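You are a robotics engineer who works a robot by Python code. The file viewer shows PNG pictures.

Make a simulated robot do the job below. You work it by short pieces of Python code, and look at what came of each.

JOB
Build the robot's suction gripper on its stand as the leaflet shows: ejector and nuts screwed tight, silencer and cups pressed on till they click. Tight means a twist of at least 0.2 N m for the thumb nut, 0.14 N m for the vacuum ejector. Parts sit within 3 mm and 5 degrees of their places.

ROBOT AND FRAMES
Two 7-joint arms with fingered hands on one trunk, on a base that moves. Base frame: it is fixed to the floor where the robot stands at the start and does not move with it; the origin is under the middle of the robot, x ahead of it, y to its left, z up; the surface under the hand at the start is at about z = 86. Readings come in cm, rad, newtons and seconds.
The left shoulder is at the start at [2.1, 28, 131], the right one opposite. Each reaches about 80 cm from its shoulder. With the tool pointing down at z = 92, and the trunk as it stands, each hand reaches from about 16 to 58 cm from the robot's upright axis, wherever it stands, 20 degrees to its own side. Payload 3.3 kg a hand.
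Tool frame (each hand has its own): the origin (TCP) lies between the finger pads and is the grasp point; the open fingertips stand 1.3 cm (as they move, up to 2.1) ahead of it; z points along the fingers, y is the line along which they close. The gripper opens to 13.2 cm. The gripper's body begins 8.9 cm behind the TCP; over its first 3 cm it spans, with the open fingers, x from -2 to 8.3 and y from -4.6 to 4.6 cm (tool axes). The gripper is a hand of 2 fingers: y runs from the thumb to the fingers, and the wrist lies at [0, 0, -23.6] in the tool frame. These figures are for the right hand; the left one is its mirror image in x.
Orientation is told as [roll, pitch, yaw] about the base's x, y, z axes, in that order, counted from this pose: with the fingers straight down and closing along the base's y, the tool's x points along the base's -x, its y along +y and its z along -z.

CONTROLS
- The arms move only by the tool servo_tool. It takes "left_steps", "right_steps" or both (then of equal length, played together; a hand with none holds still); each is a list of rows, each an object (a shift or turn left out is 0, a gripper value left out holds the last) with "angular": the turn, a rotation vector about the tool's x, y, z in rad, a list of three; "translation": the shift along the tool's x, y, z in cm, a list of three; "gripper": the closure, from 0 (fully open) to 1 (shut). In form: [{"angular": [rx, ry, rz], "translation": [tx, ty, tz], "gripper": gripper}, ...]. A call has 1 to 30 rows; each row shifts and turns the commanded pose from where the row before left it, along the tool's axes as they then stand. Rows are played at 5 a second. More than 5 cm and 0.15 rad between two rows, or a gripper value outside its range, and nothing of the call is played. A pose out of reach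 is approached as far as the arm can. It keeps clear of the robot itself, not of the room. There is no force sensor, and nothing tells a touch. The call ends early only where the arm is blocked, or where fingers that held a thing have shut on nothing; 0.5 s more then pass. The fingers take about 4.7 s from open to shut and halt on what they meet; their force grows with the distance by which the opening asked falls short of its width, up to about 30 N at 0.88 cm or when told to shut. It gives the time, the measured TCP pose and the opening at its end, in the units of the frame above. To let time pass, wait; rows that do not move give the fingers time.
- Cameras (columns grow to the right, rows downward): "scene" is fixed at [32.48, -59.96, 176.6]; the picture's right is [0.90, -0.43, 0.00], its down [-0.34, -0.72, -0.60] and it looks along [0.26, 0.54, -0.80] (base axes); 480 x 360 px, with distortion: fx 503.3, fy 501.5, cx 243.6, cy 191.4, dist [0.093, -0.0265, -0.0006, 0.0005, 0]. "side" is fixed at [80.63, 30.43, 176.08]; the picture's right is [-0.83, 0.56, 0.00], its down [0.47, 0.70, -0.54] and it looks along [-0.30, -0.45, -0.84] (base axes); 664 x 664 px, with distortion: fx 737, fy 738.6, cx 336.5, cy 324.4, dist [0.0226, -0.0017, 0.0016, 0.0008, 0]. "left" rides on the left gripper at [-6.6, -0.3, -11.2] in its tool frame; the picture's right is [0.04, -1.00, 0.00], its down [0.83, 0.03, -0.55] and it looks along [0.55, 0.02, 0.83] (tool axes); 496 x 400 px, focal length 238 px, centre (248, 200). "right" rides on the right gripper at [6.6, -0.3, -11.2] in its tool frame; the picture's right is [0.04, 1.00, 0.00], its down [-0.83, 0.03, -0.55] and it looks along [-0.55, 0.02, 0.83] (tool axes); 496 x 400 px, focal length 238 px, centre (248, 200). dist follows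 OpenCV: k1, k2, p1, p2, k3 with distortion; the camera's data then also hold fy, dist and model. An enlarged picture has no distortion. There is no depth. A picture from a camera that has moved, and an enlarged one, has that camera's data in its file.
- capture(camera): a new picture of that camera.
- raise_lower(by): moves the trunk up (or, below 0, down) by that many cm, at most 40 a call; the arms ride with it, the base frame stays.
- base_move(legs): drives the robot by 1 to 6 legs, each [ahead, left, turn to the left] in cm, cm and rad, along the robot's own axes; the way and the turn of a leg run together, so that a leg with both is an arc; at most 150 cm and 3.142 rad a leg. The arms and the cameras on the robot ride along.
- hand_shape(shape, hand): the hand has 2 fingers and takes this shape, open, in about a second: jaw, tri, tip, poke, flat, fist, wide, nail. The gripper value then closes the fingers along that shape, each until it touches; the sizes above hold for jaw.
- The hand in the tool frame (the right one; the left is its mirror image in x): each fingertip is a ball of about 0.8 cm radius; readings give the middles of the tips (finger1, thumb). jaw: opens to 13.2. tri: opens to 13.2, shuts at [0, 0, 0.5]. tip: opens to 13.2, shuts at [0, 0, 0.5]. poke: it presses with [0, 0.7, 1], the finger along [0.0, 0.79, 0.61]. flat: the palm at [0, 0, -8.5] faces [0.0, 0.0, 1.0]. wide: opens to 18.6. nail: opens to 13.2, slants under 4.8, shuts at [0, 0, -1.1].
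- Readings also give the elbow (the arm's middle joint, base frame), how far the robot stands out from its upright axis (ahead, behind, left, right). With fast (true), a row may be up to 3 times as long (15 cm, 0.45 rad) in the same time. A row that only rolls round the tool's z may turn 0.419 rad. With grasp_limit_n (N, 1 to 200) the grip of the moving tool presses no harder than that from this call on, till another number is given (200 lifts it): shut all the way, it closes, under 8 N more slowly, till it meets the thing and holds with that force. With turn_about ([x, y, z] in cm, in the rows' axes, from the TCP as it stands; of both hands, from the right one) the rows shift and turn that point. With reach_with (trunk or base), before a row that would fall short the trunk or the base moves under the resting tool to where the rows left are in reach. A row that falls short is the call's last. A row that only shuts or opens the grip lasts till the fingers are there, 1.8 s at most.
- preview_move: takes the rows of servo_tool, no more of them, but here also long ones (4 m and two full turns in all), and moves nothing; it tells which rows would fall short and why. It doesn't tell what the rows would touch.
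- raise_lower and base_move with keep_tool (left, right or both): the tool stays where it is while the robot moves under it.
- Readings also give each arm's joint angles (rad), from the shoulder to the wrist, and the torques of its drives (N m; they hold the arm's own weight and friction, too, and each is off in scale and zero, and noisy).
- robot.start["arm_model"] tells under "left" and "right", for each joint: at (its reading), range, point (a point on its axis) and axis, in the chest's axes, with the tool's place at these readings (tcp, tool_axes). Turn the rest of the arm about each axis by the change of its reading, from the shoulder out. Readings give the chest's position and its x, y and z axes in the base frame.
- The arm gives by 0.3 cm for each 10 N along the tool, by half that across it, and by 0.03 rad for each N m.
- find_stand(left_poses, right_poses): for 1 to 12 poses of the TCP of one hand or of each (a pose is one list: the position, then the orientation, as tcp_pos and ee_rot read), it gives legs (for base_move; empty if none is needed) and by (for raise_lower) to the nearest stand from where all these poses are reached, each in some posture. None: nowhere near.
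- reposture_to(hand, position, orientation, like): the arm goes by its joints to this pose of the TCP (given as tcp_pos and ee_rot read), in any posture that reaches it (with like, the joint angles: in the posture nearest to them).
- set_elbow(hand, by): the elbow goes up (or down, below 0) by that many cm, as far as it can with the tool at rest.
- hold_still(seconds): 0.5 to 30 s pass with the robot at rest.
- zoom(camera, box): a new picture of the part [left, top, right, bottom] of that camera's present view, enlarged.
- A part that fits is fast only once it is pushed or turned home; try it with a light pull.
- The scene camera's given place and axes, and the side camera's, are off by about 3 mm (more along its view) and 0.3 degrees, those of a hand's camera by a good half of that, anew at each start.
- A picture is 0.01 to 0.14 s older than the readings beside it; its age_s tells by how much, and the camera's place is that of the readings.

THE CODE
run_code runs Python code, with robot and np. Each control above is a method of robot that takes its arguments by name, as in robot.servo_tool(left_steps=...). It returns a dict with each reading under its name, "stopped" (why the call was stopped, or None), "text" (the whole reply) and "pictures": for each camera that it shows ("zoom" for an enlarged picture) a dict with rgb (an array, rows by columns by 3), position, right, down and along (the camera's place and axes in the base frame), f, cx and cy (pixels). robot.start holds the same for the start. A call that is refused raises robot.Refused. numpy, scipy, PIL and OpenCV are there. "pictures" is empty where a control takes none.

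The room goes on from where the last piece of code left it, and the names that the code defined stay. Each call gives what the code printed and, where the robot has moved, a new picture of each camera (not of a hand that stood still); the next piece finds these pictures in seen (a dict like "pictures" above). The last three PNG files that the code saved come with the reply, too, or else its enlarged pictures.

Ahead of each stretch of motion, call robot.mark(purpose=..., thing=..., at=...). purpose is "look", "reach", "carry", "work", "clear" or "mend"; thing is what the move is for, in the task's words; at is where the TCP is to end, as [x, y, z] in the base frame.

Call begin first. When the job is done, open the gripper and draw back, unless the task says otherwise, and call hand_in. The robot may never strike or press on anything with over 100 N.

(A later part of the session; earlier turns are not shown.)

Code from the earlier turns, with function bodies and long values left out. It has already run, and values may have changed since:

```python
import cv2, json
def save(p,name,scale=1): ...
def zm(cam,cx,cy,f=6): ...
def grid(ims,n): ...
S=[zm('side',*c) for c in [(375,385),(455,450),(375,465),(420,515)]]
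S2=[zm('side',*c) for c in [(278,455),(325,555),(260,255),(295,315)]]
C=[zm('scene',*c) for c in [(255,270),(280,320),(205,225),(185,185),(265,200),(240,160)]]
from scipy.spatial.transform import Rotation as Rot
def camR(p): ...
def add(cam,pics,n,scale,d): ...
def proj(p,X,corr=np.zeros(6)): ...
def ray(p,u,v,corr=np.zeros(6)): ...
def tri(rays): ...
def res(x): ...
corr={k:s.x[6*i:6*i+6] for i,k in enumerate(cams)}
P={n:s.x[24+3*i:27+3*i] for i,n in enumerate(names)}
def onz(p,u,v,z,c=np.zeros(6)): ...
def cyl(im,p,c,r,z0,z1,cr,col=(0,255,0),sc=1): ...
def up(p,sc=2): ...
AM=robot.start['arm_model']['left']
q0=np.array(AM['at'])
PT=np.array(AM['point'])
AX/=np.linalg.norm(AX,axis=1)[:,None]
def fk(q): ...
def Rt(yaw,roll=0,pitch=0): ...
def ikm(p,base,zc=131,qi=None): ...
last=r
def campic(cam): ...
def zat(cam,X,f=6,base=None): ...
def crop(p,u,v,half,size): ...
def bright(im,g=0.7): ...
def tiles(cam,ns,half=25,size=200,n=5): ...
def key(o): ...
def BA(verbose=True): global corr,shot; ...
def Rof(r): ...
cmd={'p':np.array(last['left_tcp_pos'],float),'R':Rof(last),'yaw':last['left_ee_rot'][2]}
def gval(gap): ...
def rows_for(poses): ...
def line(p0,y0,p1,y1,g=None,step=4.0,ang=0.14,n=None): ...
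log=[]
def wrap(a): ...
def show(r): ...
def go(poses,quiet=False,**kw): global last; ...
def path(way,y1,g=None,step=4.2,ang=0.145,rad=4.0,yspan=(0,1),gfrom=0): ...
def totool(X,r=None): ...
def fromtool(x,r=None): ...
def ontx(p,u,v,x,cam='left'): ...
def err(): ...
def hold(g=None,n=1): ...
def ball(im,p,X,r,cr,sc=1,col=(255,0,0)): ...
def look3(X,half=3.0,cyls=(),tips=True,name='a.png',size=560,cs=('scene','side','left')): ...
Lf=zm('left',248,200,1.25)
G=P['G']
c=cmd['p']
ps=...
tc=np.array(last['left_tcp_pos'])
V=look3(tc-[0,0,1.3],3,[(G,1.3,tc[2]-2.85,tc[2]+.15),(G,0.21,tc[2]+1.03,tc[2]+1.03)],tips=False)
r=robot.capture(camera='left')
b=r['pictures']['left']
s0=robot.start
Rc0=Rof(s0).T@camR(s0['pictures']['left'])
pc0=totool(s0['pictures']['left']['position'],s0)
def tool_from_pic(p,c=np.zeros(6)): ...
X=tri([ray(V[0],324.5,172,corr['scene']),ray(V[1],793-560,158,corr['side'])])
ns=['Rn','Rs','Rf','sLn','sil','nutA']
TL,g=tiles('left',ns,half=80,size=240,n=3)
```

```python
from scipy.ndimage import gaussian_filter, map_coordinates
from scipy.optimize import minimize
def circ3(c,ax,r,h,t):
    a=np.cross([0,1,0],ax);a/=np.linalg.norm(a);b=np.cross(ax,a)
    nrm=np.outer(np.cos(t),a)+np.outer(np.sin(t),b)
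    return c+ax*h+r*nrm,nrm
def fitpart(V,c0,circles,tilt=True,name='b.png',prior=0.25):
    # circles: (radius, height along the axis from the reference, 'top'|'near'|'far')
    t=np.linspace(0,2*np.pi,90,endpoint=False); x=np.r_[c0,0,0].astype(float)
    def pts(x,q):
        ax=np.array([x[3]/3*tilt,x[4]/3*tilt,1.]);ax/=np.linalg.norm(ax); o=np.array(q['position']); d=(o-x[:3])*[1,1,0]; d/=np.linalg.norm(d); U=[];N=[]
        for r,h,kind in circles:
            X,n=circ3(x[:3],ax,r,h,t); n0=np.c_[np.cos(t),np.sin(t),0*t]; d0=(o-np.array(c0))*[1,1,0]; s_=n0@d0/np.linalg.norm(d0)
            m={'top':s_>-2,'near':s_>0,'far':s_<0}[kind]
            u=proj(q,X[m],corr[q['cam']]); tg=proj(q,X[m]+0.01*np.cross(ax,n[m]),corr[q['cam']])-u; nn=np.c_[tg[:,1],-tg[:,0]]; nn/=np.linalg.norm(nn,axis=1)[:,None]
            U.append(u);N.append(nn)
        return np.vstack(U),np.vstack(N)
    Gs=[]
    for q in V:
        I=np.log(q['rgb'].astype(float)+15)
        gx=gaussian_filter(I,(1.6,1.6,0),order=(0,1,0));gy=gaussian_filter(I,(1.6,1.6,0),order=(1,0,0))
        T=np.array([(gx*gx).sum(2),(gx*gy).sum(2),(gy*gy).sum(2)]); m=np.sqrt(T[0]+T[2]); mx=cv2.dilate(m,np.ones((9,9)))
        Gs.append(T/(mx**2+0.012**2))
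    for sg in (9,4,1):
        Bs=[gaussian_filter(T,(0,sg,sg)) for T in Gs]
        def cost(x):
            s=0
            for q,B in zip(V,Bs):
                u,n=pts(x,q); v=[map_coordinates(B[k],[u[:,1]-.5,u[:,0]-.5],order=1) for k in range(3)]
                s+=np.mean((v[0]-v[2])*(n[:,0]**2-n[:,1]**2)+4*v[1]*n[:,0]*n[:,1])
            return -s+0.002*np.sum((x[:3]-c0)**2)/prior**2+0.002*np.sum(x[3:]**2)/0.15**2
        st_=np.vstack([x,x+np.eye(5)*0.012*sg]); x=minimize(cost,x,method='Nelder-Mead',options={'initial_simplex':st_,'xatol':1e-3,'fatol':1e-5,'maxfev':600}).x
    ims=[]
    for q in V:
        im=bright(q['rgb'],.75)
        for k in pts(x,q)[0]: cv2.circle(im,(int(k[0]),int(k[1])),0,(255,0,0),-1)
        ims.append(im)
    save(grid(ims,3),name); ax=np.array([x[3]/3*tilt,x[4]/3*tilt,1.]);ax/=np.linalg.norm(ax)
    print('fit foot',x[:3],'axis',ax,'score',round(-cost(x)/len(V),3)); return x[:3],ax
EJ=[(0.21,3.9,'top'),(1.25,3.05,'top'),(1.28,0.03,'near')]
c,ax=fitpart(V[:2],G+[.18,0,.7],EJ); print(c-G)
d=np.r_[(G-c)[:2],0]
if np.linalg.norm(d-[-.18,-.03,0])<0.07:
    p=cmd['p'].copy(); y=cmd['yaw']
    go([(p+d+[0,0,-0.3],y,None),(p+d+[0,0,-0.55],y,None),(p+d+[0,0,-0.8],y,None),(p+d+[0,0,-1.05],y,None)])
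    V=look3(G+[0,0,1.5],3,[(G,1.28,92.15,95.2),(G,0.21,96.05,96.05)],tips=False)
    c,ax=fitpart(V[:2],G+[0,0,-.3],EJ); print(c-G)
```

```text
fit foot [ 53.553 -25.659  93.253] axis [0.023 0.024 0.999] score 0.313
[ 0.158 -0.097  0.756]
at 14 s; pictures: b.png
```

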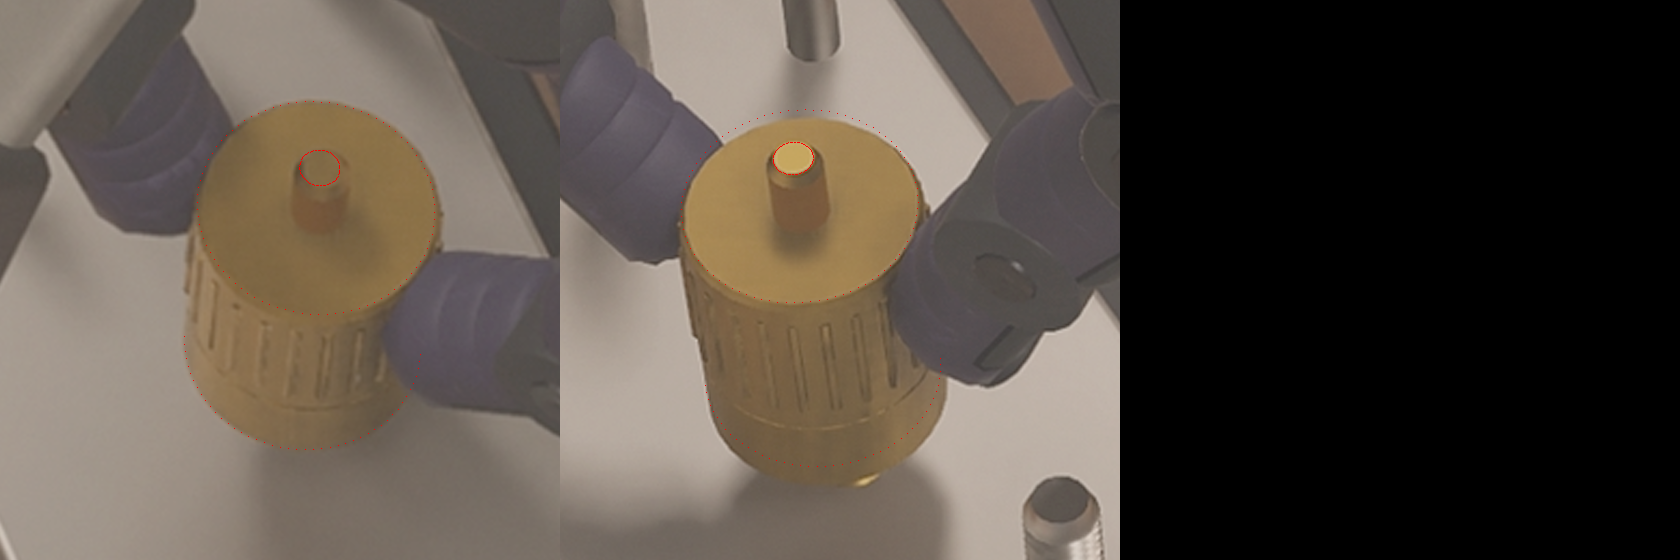

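```python
def edgeT(q,sg=1):
    I=np.log(q['rgb'].astype(float)+15)
    gx=gaussian_filter(I,(1.6,1.6,0),order=(0,1,0));gy=gaussian_filter(I,(1.6,1.6,0),order=(1,0,0))
    T=np.array([(gx*gx).sum(2),(gx*gy).sum(2),(gy*gy).sum(2)]); m=np.sqrt(T[0]+T[2]); mx=cv2.dilate(m,np.ones((9,9)))
    return gaussian_filter(T/(mx**2+0.012**2),(0,sg,sg))
def cropat(z,cam,X,half=3,size=560):
    dist=np.dot(np.array(X)-z['position'],z['along']); u,v=proj(z,X,corr[cam]); q=crop(z,u,v,half*z['f']/dist,size); q['cam']=cam; return q
def scan(Vs,c,r0,h0,kind,dr=.1,dh=.2):
    t=np.linspace(0,2*np.pi,90,endpoint=False); Bs=[edgeT(q) for q in Vs]; best=(-9,); ax=np.array([0,0,1.])
    for r in np.arange(r0-dr,r0+dr,.01):
        for h in np.arange(h0-dh,h0+dh,.02):
            s=0
            for q,B in zip(Vs,Bs):
                X,n=circ3(c,ax,r,h,t); m=(n@(q['position']-c)>0)|(kind=='top')
                u=proj(q,X[m],corr[q['cam']]); tg=proj(q,X[m]+0.01*np.cross(ax,n[m]),corr[q['cam']])-u; nn=np.c_[tg[:,1],-tg[:,0]]; nn/=np.linalg.norm(nn,axis=1)[:,None]
                v=[map_coordinates(B[k],[u[:,1]-.5,u[:,0]-.5],order=1) for k in range(3)]
                s+=np.mean((v[0]-v[2])*(nn[:,0]**2-nn[:,1]**2)+4*v[1]*nn[:,0]*nn[:,1])
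            best=max(best,(round(s/len(Vs),2),round(r,2),round(h,2)))
    return best
ZT=86.97
def foot(k): return np.r_[P[k][:2],ZT]
for k,a,b,cs in [('ejtip',C[2],S[2],[(0.21,3.9,'top'),(1.25,3.0,'top'),(1.28,0,'near'),(1.28,0.9,'near')]),('sil',C[2],S[0],[(0.66,3.2,'top'),(0.82,2.95,'top'),(0.8,0,'near')]),('spA',C[3],S[2],[(1.,2.85,'top'),(.45,2.85,'top'),(1.,0,'near')]),('nutA',C[2],S[0],[(1.28,1.43,'top'),(.43,1.43,'top'),(1.3,0.3,'near')]),('cup1',C[4],S2[0],[(1.15,2.43,'top'),(0.72,0,'near')])]:
    Vs=[cropat(a,'scene',foot(k)+[0,0,1.5]),cropat(b,'side',foot(k)+[0,0,1.5])]
    print(k,P[k],[scan(Vs,foot(k),*c_) for c_ in cs])
```

```text
ejtip [55.005 -0.69  90.861] [(np.float64(0.33), np.float64(0.21), np.float64(3.96)), (np.float64(0.49), np.float64(1.23), np.float64(3.06)), (np.float64(0.35), np.float64(1.31), np.float64(-0.06)), (np.float64(0.21), np.float64(1.32), np.float64(0.94))]
sil [52.767 -7.49  90.199] [(np.float64(0.55), np.float64(0.66), np.float64(3.26)), (np.float64(0.63), np.float64(0.8), np.float64(3.01)), (np.float64(0.47), np.float64(0.81), np.float64(-0.1))]
spA [54.999  6.168 89.831] [(np.float64(0.46), np.float64(1.0), np.float64(2.79)), (np.float64(0.69), np.float64(0.44), np.float64(2.85)), (np.float64(0.58), np.float64(1.01), np.float64(-0.1))]
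nutA [47.147 -5.763 88.414] [(np.float64(0.56), np.float64(1.3), np.float64(1.43)), (np.float64(0.72), np.float64(0.43), np.float64(1.43)), (np.float64(0.4), np.float64(1.36), np.float64(0.38))]
cup1 [67.569 -1.35  89.417] [(np.float64(0.74), np.float64(1.15), np.float64(2.45)), (np.float64(0.54), np.float64(0.76), np.float64(-0.08))]
at 14 s; pictures: none, as the robot has not moved
```

```python
ZT=86.9
EJ=[(0.21,3.98,'top'),(1.24,3.11,'top'),(1.31,0.0,'near')]
SIL=[(0.66,3.31,'top'),(0.8,3.08,'top'),(0.81,-0.02,'near')]
SP=[(1.0,2.88,'top'),(0.44,2.92,'top'),(1.0,-0.02,'near')]
NUT=[(1.3,1.5,'top'),(0.43,1.5,'top'),(1.35,0.45,'near')]
CUP=[(1.15,2.52,'top'),(0.76,0,'near')]
def fitpart(V,c0,circles,tilt=True,name='b.png',prior=0.25,ns=14,spread=0.12):
    t=np.linspace(0,2*np.pi,90,endpoint=False); c0=np.array(c0,float); D=[]
    for q in V:
        d0=(np.array(q['position'])-c0)*[1,1,0]; n0=np.c_[np.cos(t),np.sin(t),0*t]; s_=n0@d0; L=[];Tg=[]
        for r,h,kind in circles:
            m={'top':s_>-1e9,'near':s_>0,'far':s_<0}[kind]
            if r<0.3: m=m&(np.arange(90)%2==0)
            L.append(r*n0[m]+[0,0,h]);Tg.append(np.cross([0,0,1],n0[m]))
        cr=q.get('corr',corr[q['cam']]); R=camR(q); pos=np.array(q['position'])+R@cr[:3]; R=R@Rot.from_rotvec(cr[3:]).as_matrix()
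        L=np.vstack(L);Tg=np.vstack(Tg); u=proj(q,c0+L,cr); tg=proj(q,c0+L+.01*Tg,cr)-u; n=np.c_[tg[:,1],-tg[:,0]]; n/=np.linalg.norm(n,axis=1)[:,None]
        T=edgeT(q,0.01); T=np.array([T[0]-T[2],2*T[1]])
        D.append((q,L,pos,R,np.array([n[:,0]**2-n[:,1]**2,2*n[:,0]*n[:,1]]),{sg:gaussian_filter(T,(0,sg,sg)) for sg in (5,1.5)}))
    def pts(x,d):
        q,L,pos,R=d[:4]; Rr_=Rot.from_rotvec([-x[4]/3*tilt,x[3]/3*tilt,0]).as_matrix()
        w=(x[:3]+L@Rr_.T-pos)@R; return np.c_[q['cx']+q['f']*w[:,0]/w[:,2],q['cy']+q['f']*w[:,1]/w[:,2]]
    def cost(x,sg):
        s=0
        for d in D:
            u=pts(x,d); s+=sum(np.mean(map_coordinates(d[5][sg][k],[u[:,1]-.5,u[:,0]-.5],order=1)*d[4][k]) for k in (0,1))
        return -s/len(D)+0.001*np.sum((x[:3]-c0)**2)/prior**2+0.001*np.sum(x[3:]**2)/0.15**2
    rs=np.random.RandomState(0); out=[]
    for k in range(ns):
        x=np.r_[c0,0,0]+(k>0)*rs.randn(5)*spread
        for sg in (5,1.5):
            o=minimize(cost,x,args=(sg,),method='Nelder-Mead',options={'initial_simplex':np.vstack([x,x+np.eye(5)*0.015*sg]),'xatol':2e-3,'fatol':1e-4,'maxfev':400}); x=o.x
        out.append((o.fun,x))
    out.sort(key=lambda a:a[0]); x=out[0][1]; ims=[]
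    for d in D:
        im=bright(d[0]['rgb'],.75)
        for k in pts(x,d): cv2.circle(im,(int(k[0]),int(k[1])),0,(255,0,0),-1)
        ims.append(im)
    if name: save(grid(ims,len(ims)),name)
    ax=np.array([x[3]/3*tilt,x[4]/3*tilt,1.]);ax/=np.linalg.norm(ax)
    print('fit foot',x[:3],'axis',ax,'scores',np.round([-o[0] for o in out[:5]],3)); return x[:3],ax
import time; t0=time.time()
c,ax=fitpart(V[:2],G+[.18,0,.65],EJ); print(c-G,time.time()-t0)
```

```text
fit foot [ 53.601 -25.518  93.138] axis [ 0.009 -0.016  1.   ] scores [0.346 0.346 0.346 0.346 0.346]
[0.206 0.044 0.642] 0.9706718921661377
at 14 s; pictures: b.png
```

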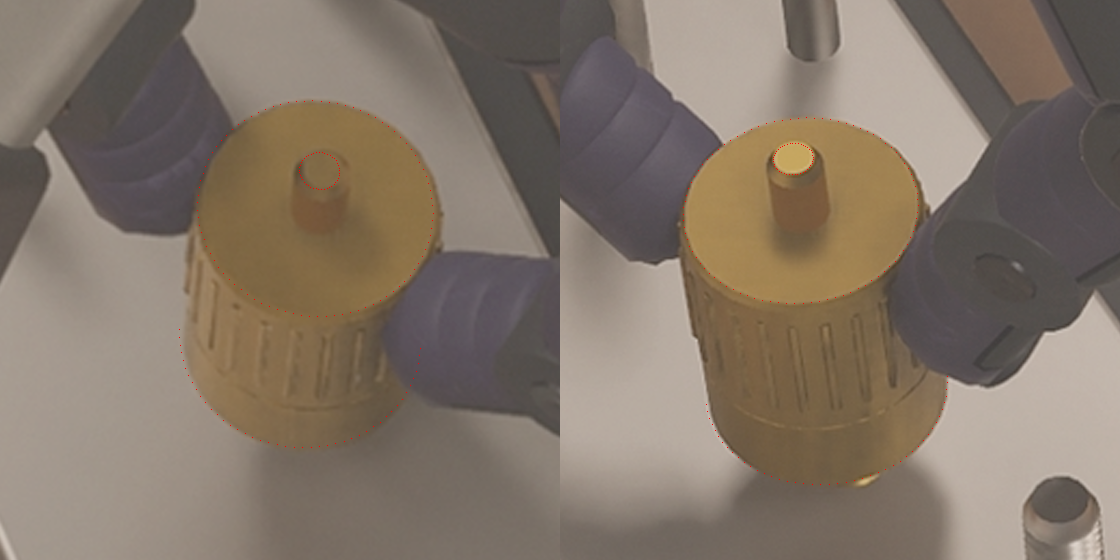

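```python
d=np.array([-0.21,-0.03,0])
p=cmd['p'].copy(); y=cmd['yaw']
go([(p+d+[0,0,-0.2],y,None),(p+d+[0,0,-0.45],y,None),(p+d+[0,0,-0.72],y,None),(p+d+[0,0,-1.0],y,None)])
V=look3(G+[0,0,1.5],3,[(G,1.31,92.15,95.2)],tips=False)
c,ax=fitpart(V[:2],G+[0,0,-.3],EJ); print(c-G, cmd['p'],tool_from_pic(V[2])[0])
```

```text
t 15.4 tcp [53.12, -25.6, 95.14] err [-0.11  0.04  0.24] rot err [-0.001  0.003 -0.002] yaw 212.0 gap 2.15 stop None
   q [1.738, 0.487, -2.035, 1.937, -1.155, -0.003, 2.327] tau [12.1, -1.5, 5.27, -0.67, 0.26, 0.05, -0.09] tips [[0.04, 1.85, 0.47], [-0.02, -1.75, 0.42]]
fit foot [ 53.404 -25.567  92.265] axis [-0.005 -0.022  1.   ] scores [0.371 0.371 0.371 0.371 0.371]
[ 0.01  -0.005 -0.231] [ 53.235 -25.642  94.9  ] [ 53.365 -25.749  95.059]
at 15 s; pictures: scene, left, side, a.png, b.png
```

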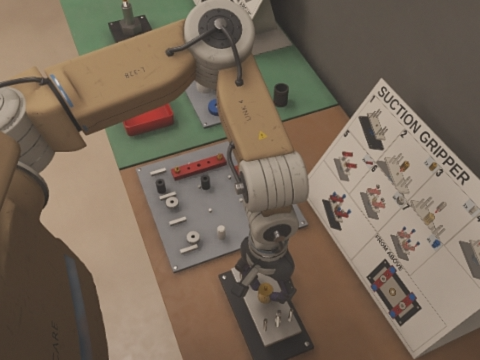

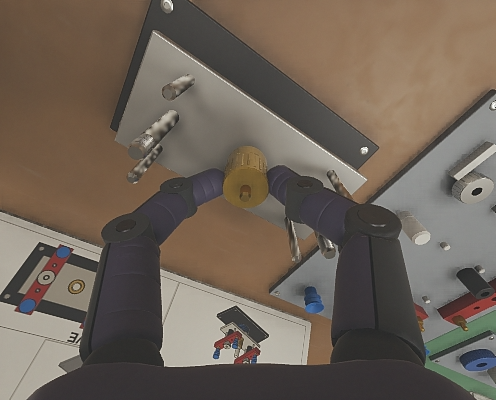

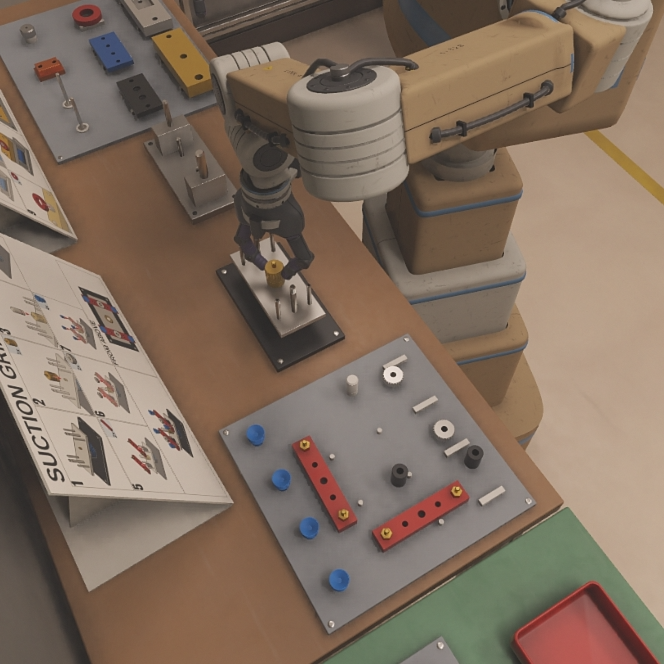

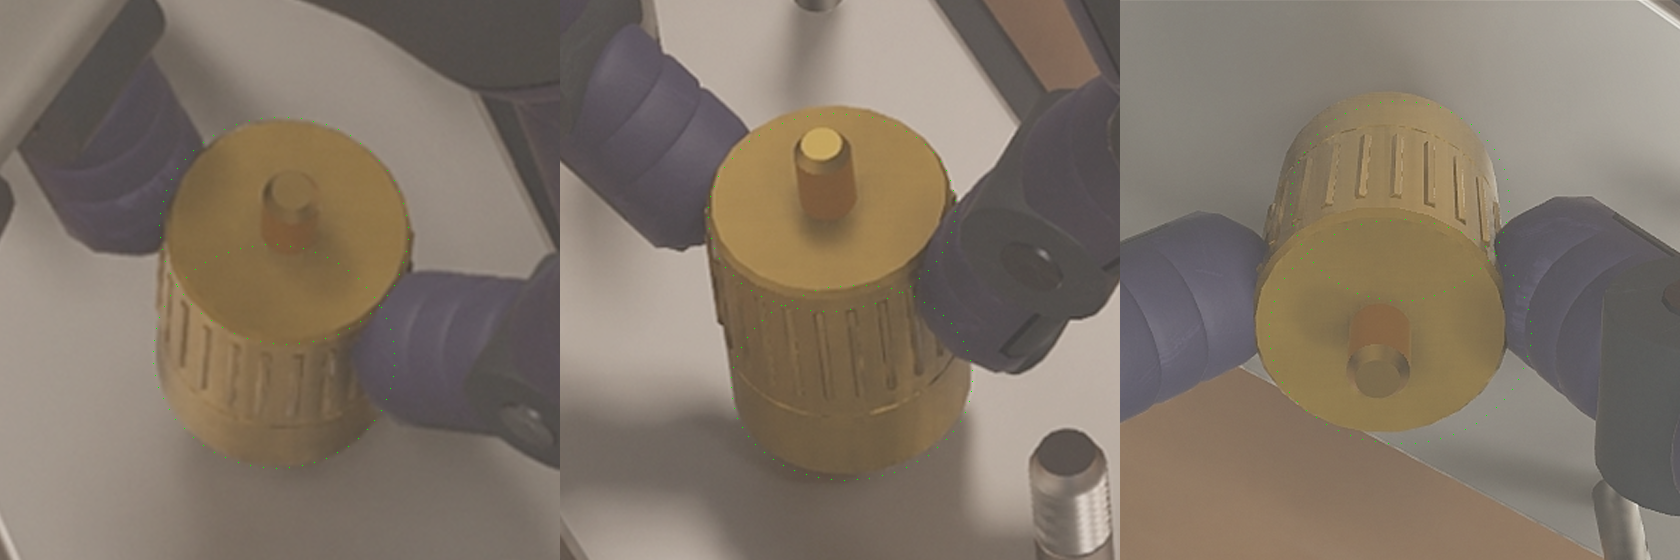

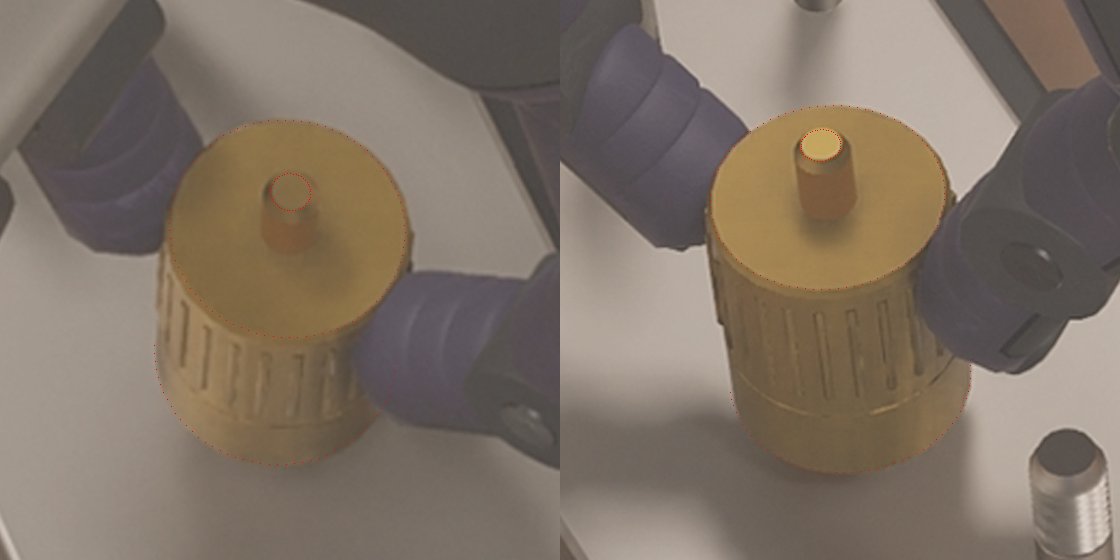

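```python
def roll(y1,step=0.4,g=None,p=None):
    y0=cmd['yaw']; n=int(np.ceil(abs(y1-y0)/step)); p=cmd['p'].copy() if p is None else np.array(p,float)
    return [(p,y0+(y1-y0)*k/n,g) for k in range(1,n+1)]
def rows_for(poses):
    p,R=cmd['p'],cmd['R']; rows=[]
    for q in poses:
        p1=np.array(q[0],float); R1=Rt(q[1],*(q[3] if len(q)>3 else ()))
        row={'translation':(np.round(R.T@(p1-p),6)+0.).tolist(),'angular':(np.round(Rot.from_matrix(R.T@R1).as_rotvec(),7)+0.).tolist()}
        if q[2] is not None: row['gripper']=q[2]
        rows.append(row); p,R=p1,R1
    return rows
robot.mark(purpose='work',thing='vacuum ejector',at=[float(G[0]),float(G[1]),94.4])
p=cmd['p']+[0,0.03,-0.15]
go([(p,cmd['yaw'],None)]+roll(np.radians(32),0.32,p=p))
V=look3(G+[0,0,1.5],3,[(G,1.31,92.15,95.2)],tips=False)
c,ax=fitpart(V[:2],G+[0,0,-.3],EJ); print(c-G, cmd['p'],tool_from_pic(V[2])[0]); print(last['text'].split('left joints allow')[1][:60])
```

```text
t 18.0 tcp [53.41, -25.55, 94.94] err [0.18 0.06 0.19] rot err [ 0.002 -0.005 -0.002] yaw 32.0 gap 2.09 stop None
   q [1.847, 0.424, -2.215, 1.953, -0.995, 0.033, -0.77] tau [11.86, -1.47, 5.38, 0.83, 0.7, 1.11, -0.15] tips [[0.0, 1.77, 0.49], [0.01, -1.81, 0.49]]
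fit foot [ 53.417 -25.542  92.011] axis [-0.006 -0.005  1.   ] scores [0.375 0.375 0.375 0.375 0.375]
[ 0.022  0.02  -0.485] [ 53.235 -25.612  94.75 ] [ 53.252 -25.59   94.83 ]
 a turn about the tool's z of: [2.269, -3.84]
trunk travel l
at 18 s; pictures: scene, left, side, a.png, b.png
```

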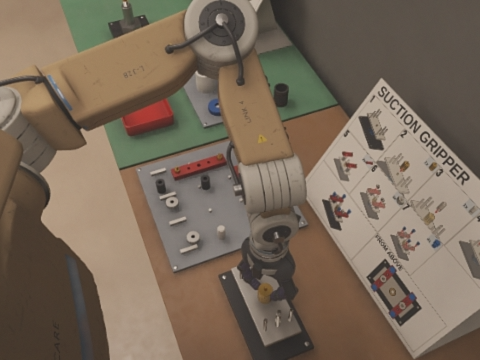

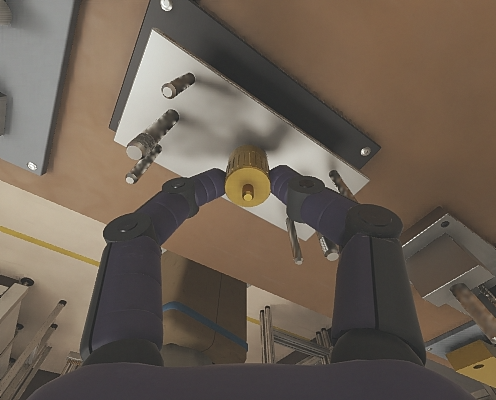

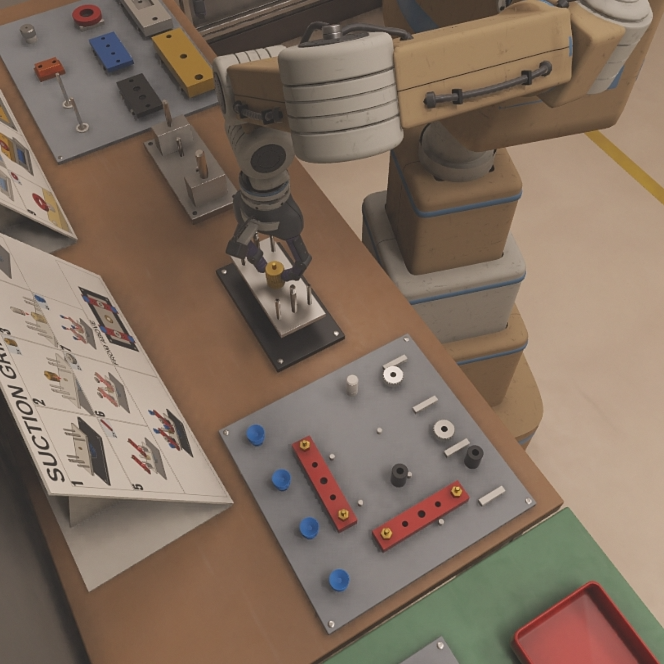

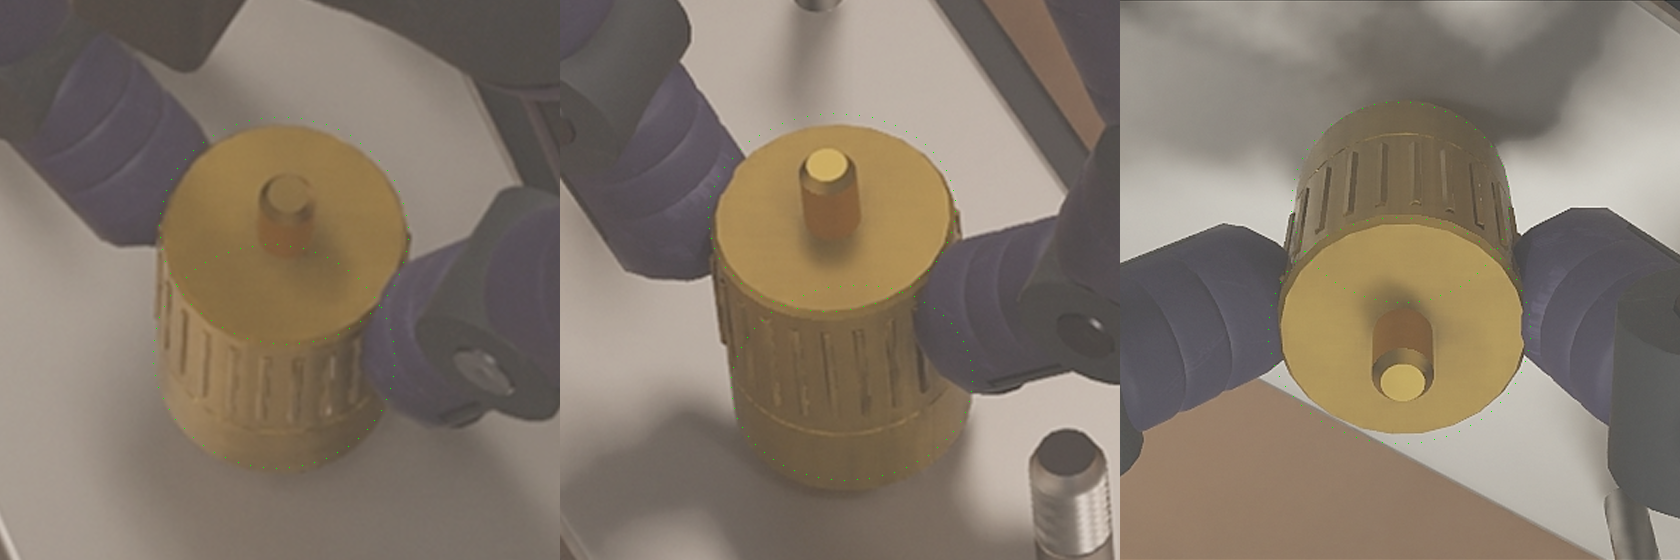

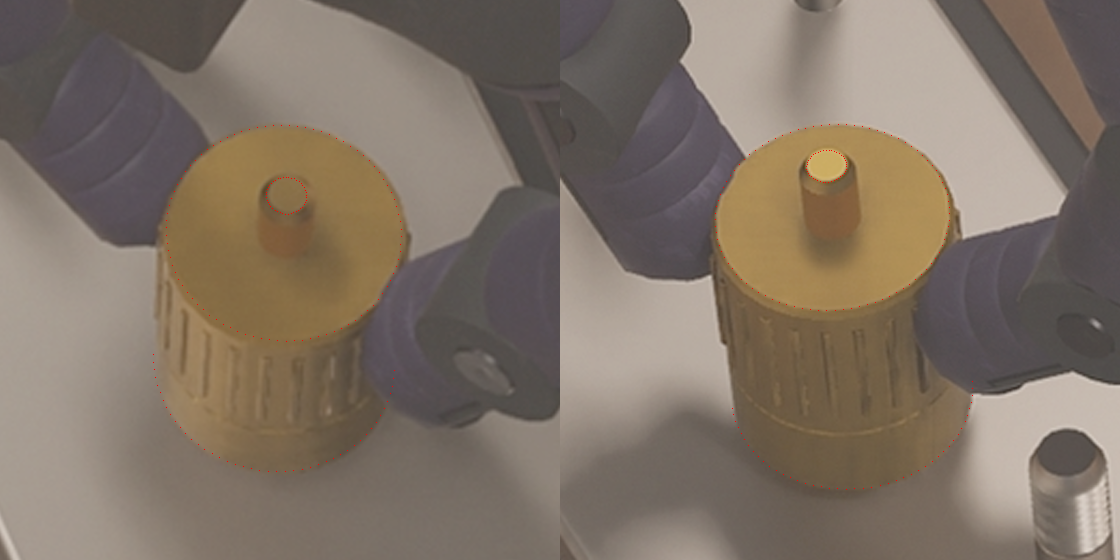

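```python
def jac(r=None):
    r=r or last; q=np.array(r['left_joint angles']); Rb=np.array(r['chest axes']).T
    R=np.eye(3);t=np.zeros(3);pts=[];axs=[]
    for i in range(7):
        pts.append(R@PT[i]+t);axs.append(R@AX[i])
        Ri=Rot.from_rotvec(AX[i]*(q[i]-q0[i])).as_matrix(); t=R@(PT[i]-Ri@PT[i])+t;R=R@Ri
    tcp=R@np.array(AM['tcp'])+t
    return np.array([np.r_[Rb@np.cross(a,tcp-p)/100,Rb@a] for a,p in zip(axs,pts)])
def wrench(r=None):
    r=r or last; J=jac(r); tau=np.array(r['left_joint torques'])-[0,0,0,0,0.06,-0.04,-0.08]
    return np.linalg.solve(J[4:][:,[0,1,5]],tau[4:])  # Fx,Fy,Mz that the hand applies
for l in log: print(wrench(l[2]))
w=wrench(); p=cmd['p']+np.r_[np.clip(-0.02*w[:2],-.12,.12),-0.15]; print(p)
go([(p,cmd['yaw']-0.1,None)]+roll(np.radians(-88),0.3,p=p))
print(wrench())
V=look3(G+[0,0,1.5],3,[(G,1.31,91.53,94.63)],tips=False)
c,ax=fitpart(V[:2],G+[0,0,-.6],EJ); print(c-G, cmd['p'],tool_from_pic(V[2])[0])
```

```text
[-0.368 -0.048 -0.04 ]
[ 0.332 -0.028 -0.11 ]
[0.001 0.289 0.01 ]
[ 0.148 -0.333  0.06 ]
[-0.502 -0.563 -0.01 ]
[-5.224 -0.837 -0.07 ]
[ 53.339 -25.595  94.6  ]
t 20.1 tcp [53.26, -25.65, 94.87] err [-0.08 -0.06  0.27] rot err [-0.002 -0.001 -0.007] yaw -88.0 gap 2.09 stop None
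   q [1.885, 0.393, -2.29, 1.953, -0.916, 0.052, -2.855] tau [11.74, -0.28, 2.93, -0.83, -0.49, 0.38, -0.08] tips [[0.0, 1.77, 0.49], [0.01, -1.81, 0.49]]
[-1.261  2.187  0.   ]
fit foot [ 53.412 -25.543  91.975] axis [-0.002 -0.003  1.   ] scores [0.435 0.435 0.435 0.435 0.435]
[ 0.017  0.018 -0.522] [ 53.339 -25.595  94.6  ] [ 53.502 -25.552  94.894]
at 20 s; pictures: scene, left, side, a.png, b.png
```

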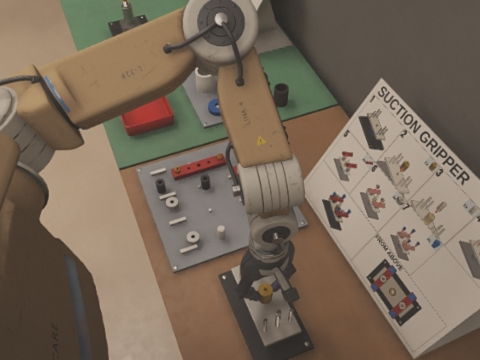

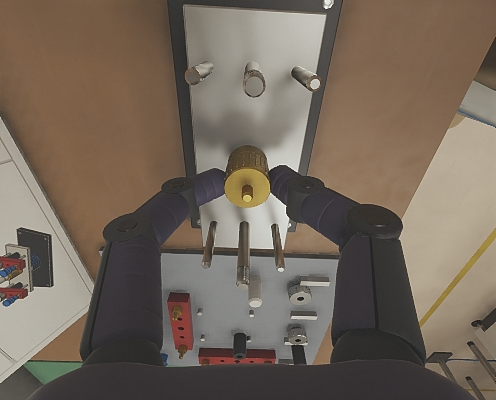

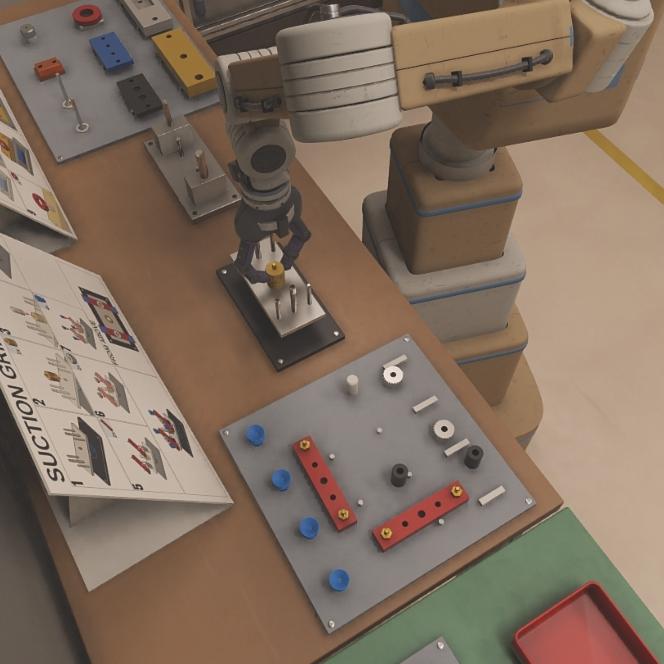

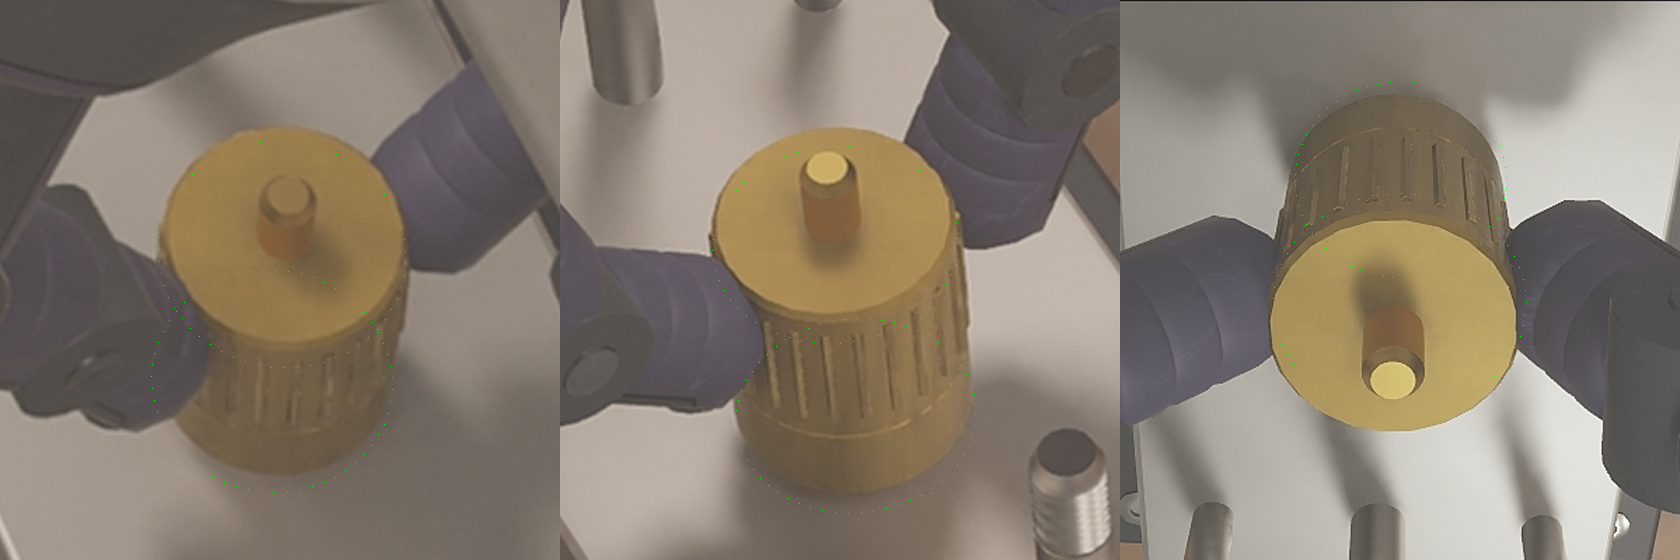

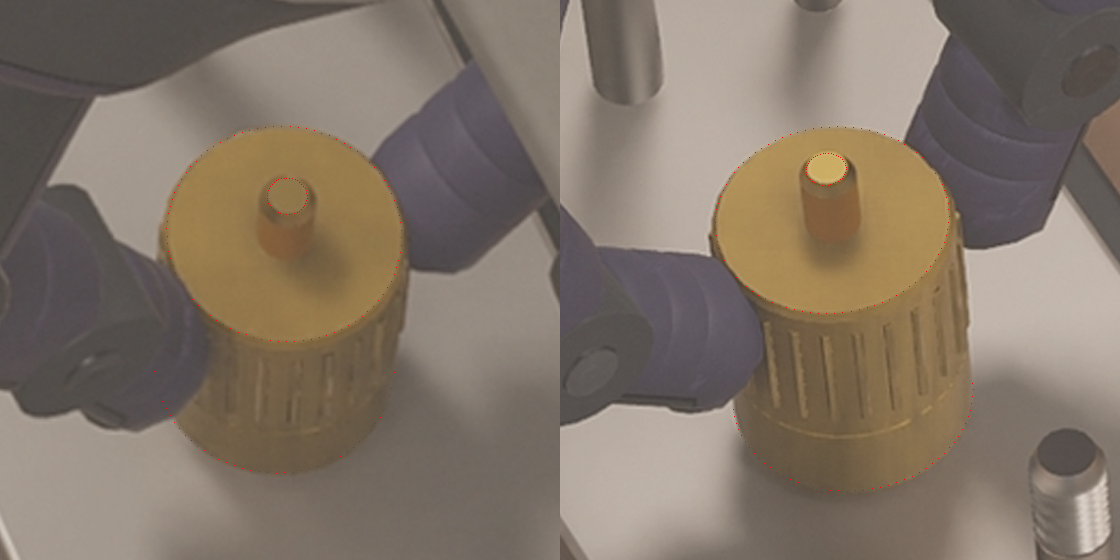

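```python
for k,a,b,rr in [('Ls',C[0],S2[3],.4),('Rs',C[1],S2[2],.4),('Ln',C[0],S2[3],.3),('Rf',C[1],S2[2],.3)]:
    f0=np.r_[P[k][:2],91.6]; print(k,P[k],scan([cropat(a,'scene',f0),cropat(b,'side',f0)],f0,rr,0,'near',dr=.04,dh=.3))
def rewind(p,y1,gopen,lift=2.0):
    p0=cmd['p'].copy(); y0=cmd['yaw']; p=np.array(p,float); ps=[(p0,y0,gopen)]
    if lift:
        top=p+[0,0,lift]; ps+=[((p0+top)/2,y0+.145,None),(top,y0+.29,None)]; a,b=y0+.29,y1-.29
    else:
        top=p; ps+=[(p,y0+.145,None)]; a,b=y0+.145,y1
    n=int(np.ceil((b-a)/.415)); ps+=[(top,a+(b-a)*k/n,None) for k in range(1,n+1)]
    if lift: ps+=[(p+[0,0,lift*.4],y1-.145,None),(p,y1,None)]
    return ps
pc=np.array([53.35,-25.61,94.62])
go(rewind(pc,np.radians(240),gval(3.4)))
V=look3(G+[0,0,1.5],3,[(G,1.31,91.6,94.7)],tips=False)
c,ax=fitpart(V[1:2],G+[0.015,0.015,-.52],EJ,tilt=False,prior=0.05); print(c-G)
```

```text
Ls [ 53.712 -20.183  97.298] (np.float64(0.41), np.float64(0.4), np.float64(-0.02))
Rs [ 53.075 -30.955  97.292] (np.float64(0.38), np.float64(0.4), np.float64(-0.04))
Ln [ 51.323 -20.038  95.888] (np.float64(0.39), np.float64(0.3), np.float64(-0.02))
Rf [ 55.479 -31.095  95.888] (np.float64(0.38), np.float64(0.3), np.float64(-0.04))
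t 25.5 tcp [53.35, -25.6, 94.84] err [0.   0.01 0.22] rot err [ 0.001 -0.001  0.   ] yaw 240.0 gap 3.46 stop None
   q [1.684, 0.504, -1.969, 1.92, -1.213, -0.031, 2.794] tau [13.16, -0.28, 4.83, -0.85, 0.14, -0.01, -0.13] tips [[0.04, 2.52, 0.48], [0.03, -2.57, 0.57]]
fit foot [ 53.411 -25.531  92.003] axis [0. 0. 1.] scores [0.396 0.396 0.396 0.396 0.396]
[ 0.017  0.031 -0.494]
at 26 s; pictures: scene, left, side, a.png, b.png
```

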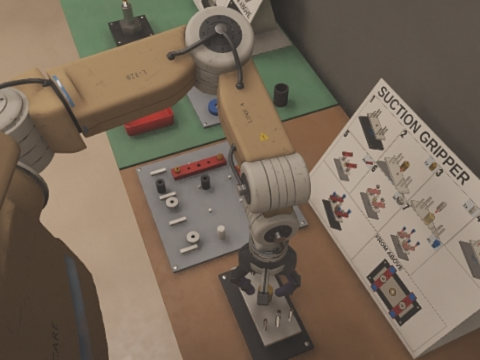

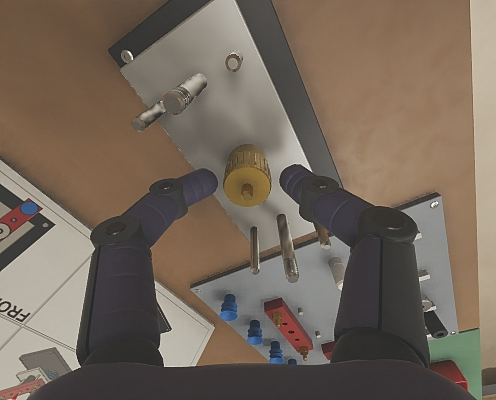

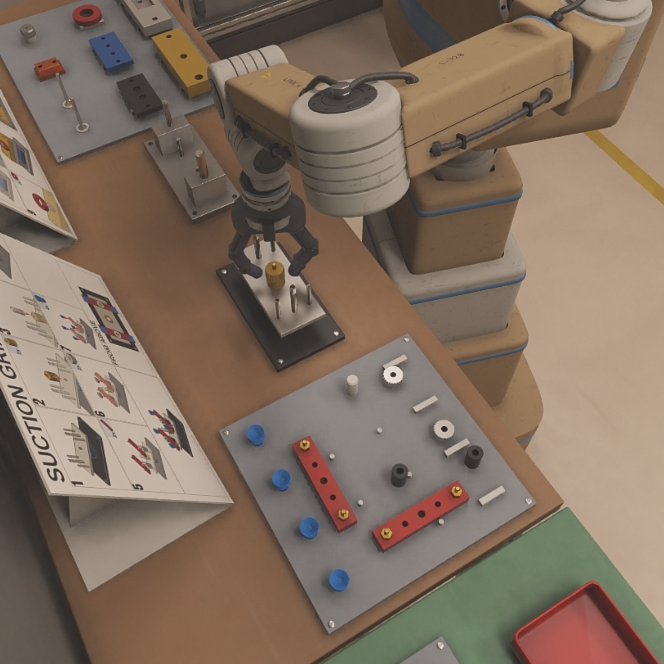

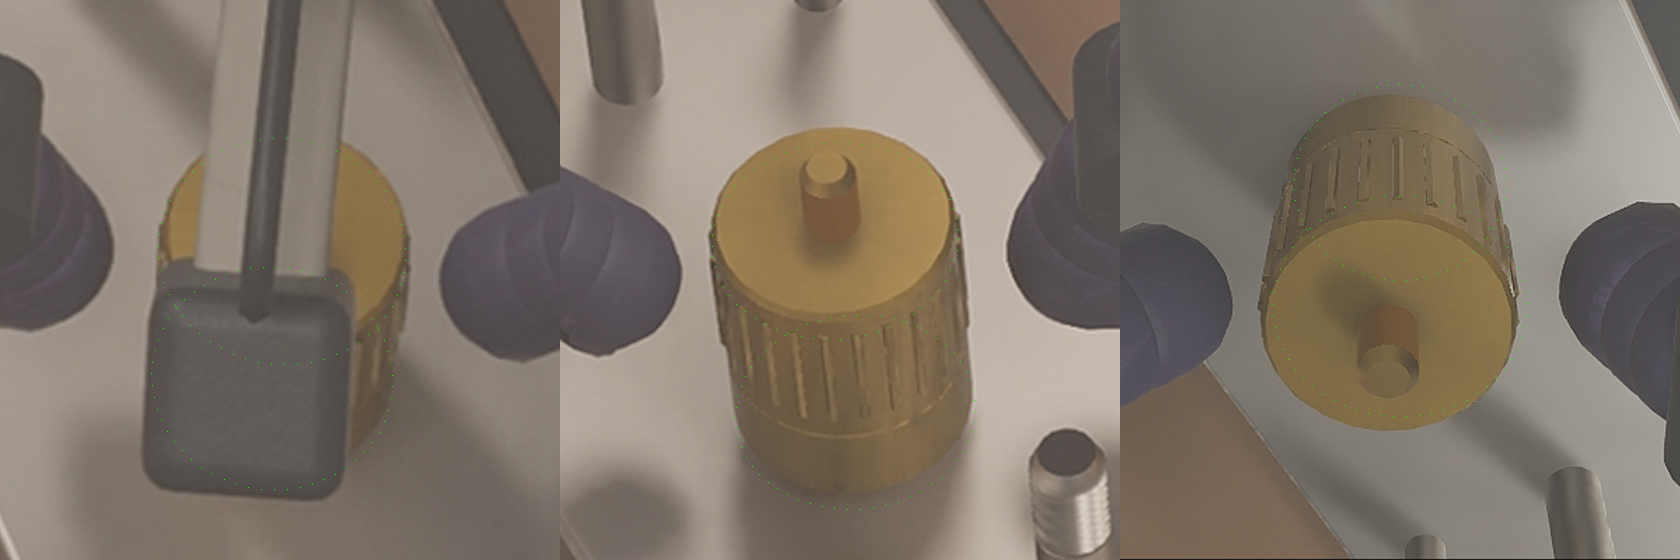

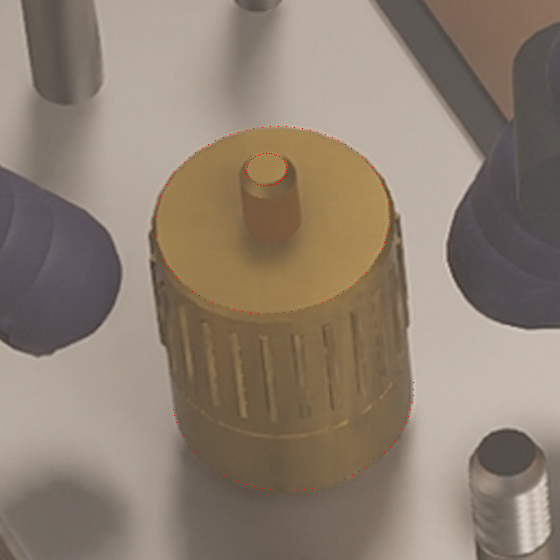

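```python
def stroke(y1,dz=-0.08,step=0.41,**kw):
    p=cmd['p']+[0,0,dz]; y0=cmd['yaw']-0.14; n=int(np.ceil((y0-y1)/step))
    go(hold(1.0)+[(p,y0,None)]+[(p,y0+(y1-y0)*k/n,None) for k in range(1,n+1)],**kw); print('wrench',wrench())
stroke(np.radians(-88))
V=look3(G+[0,0,1.5],3,[(G,1.31,91.57,94.68)],tips=False)
c,ax=fitpart(V[:2],G+[0,0,-.6],EJ); print(c-G)
```

```text
t 30.0 tcp [53.21, -25.52, 94.71] err [-0.14  0.09  0.17] rot err [-0.002 -0.002 -0.005] yaw -88.0 gap 2.13 stop None
   q [1.859, 0.41, -2.262, 1.951, -0.946, 0.037, -2.866] tau [14.3, -0.76, 4.49, -1.58, -0.25, -0.09, -0.12] tips [[0.01, 1.92, 0.4], [0.07, -1.82, 0.57]]
wrench [ 0.453  0.933 -0.04 ]
fit foot [ 53.419 -25.553  91.861] axis [-0.004 -0.001  1.   ] scores [0.433 0.433 0.433 0.433 0.433]
[ 0.024  0.008 -0.636]
at 30 s; pictures: scene, left, side, a.png, b.png
```

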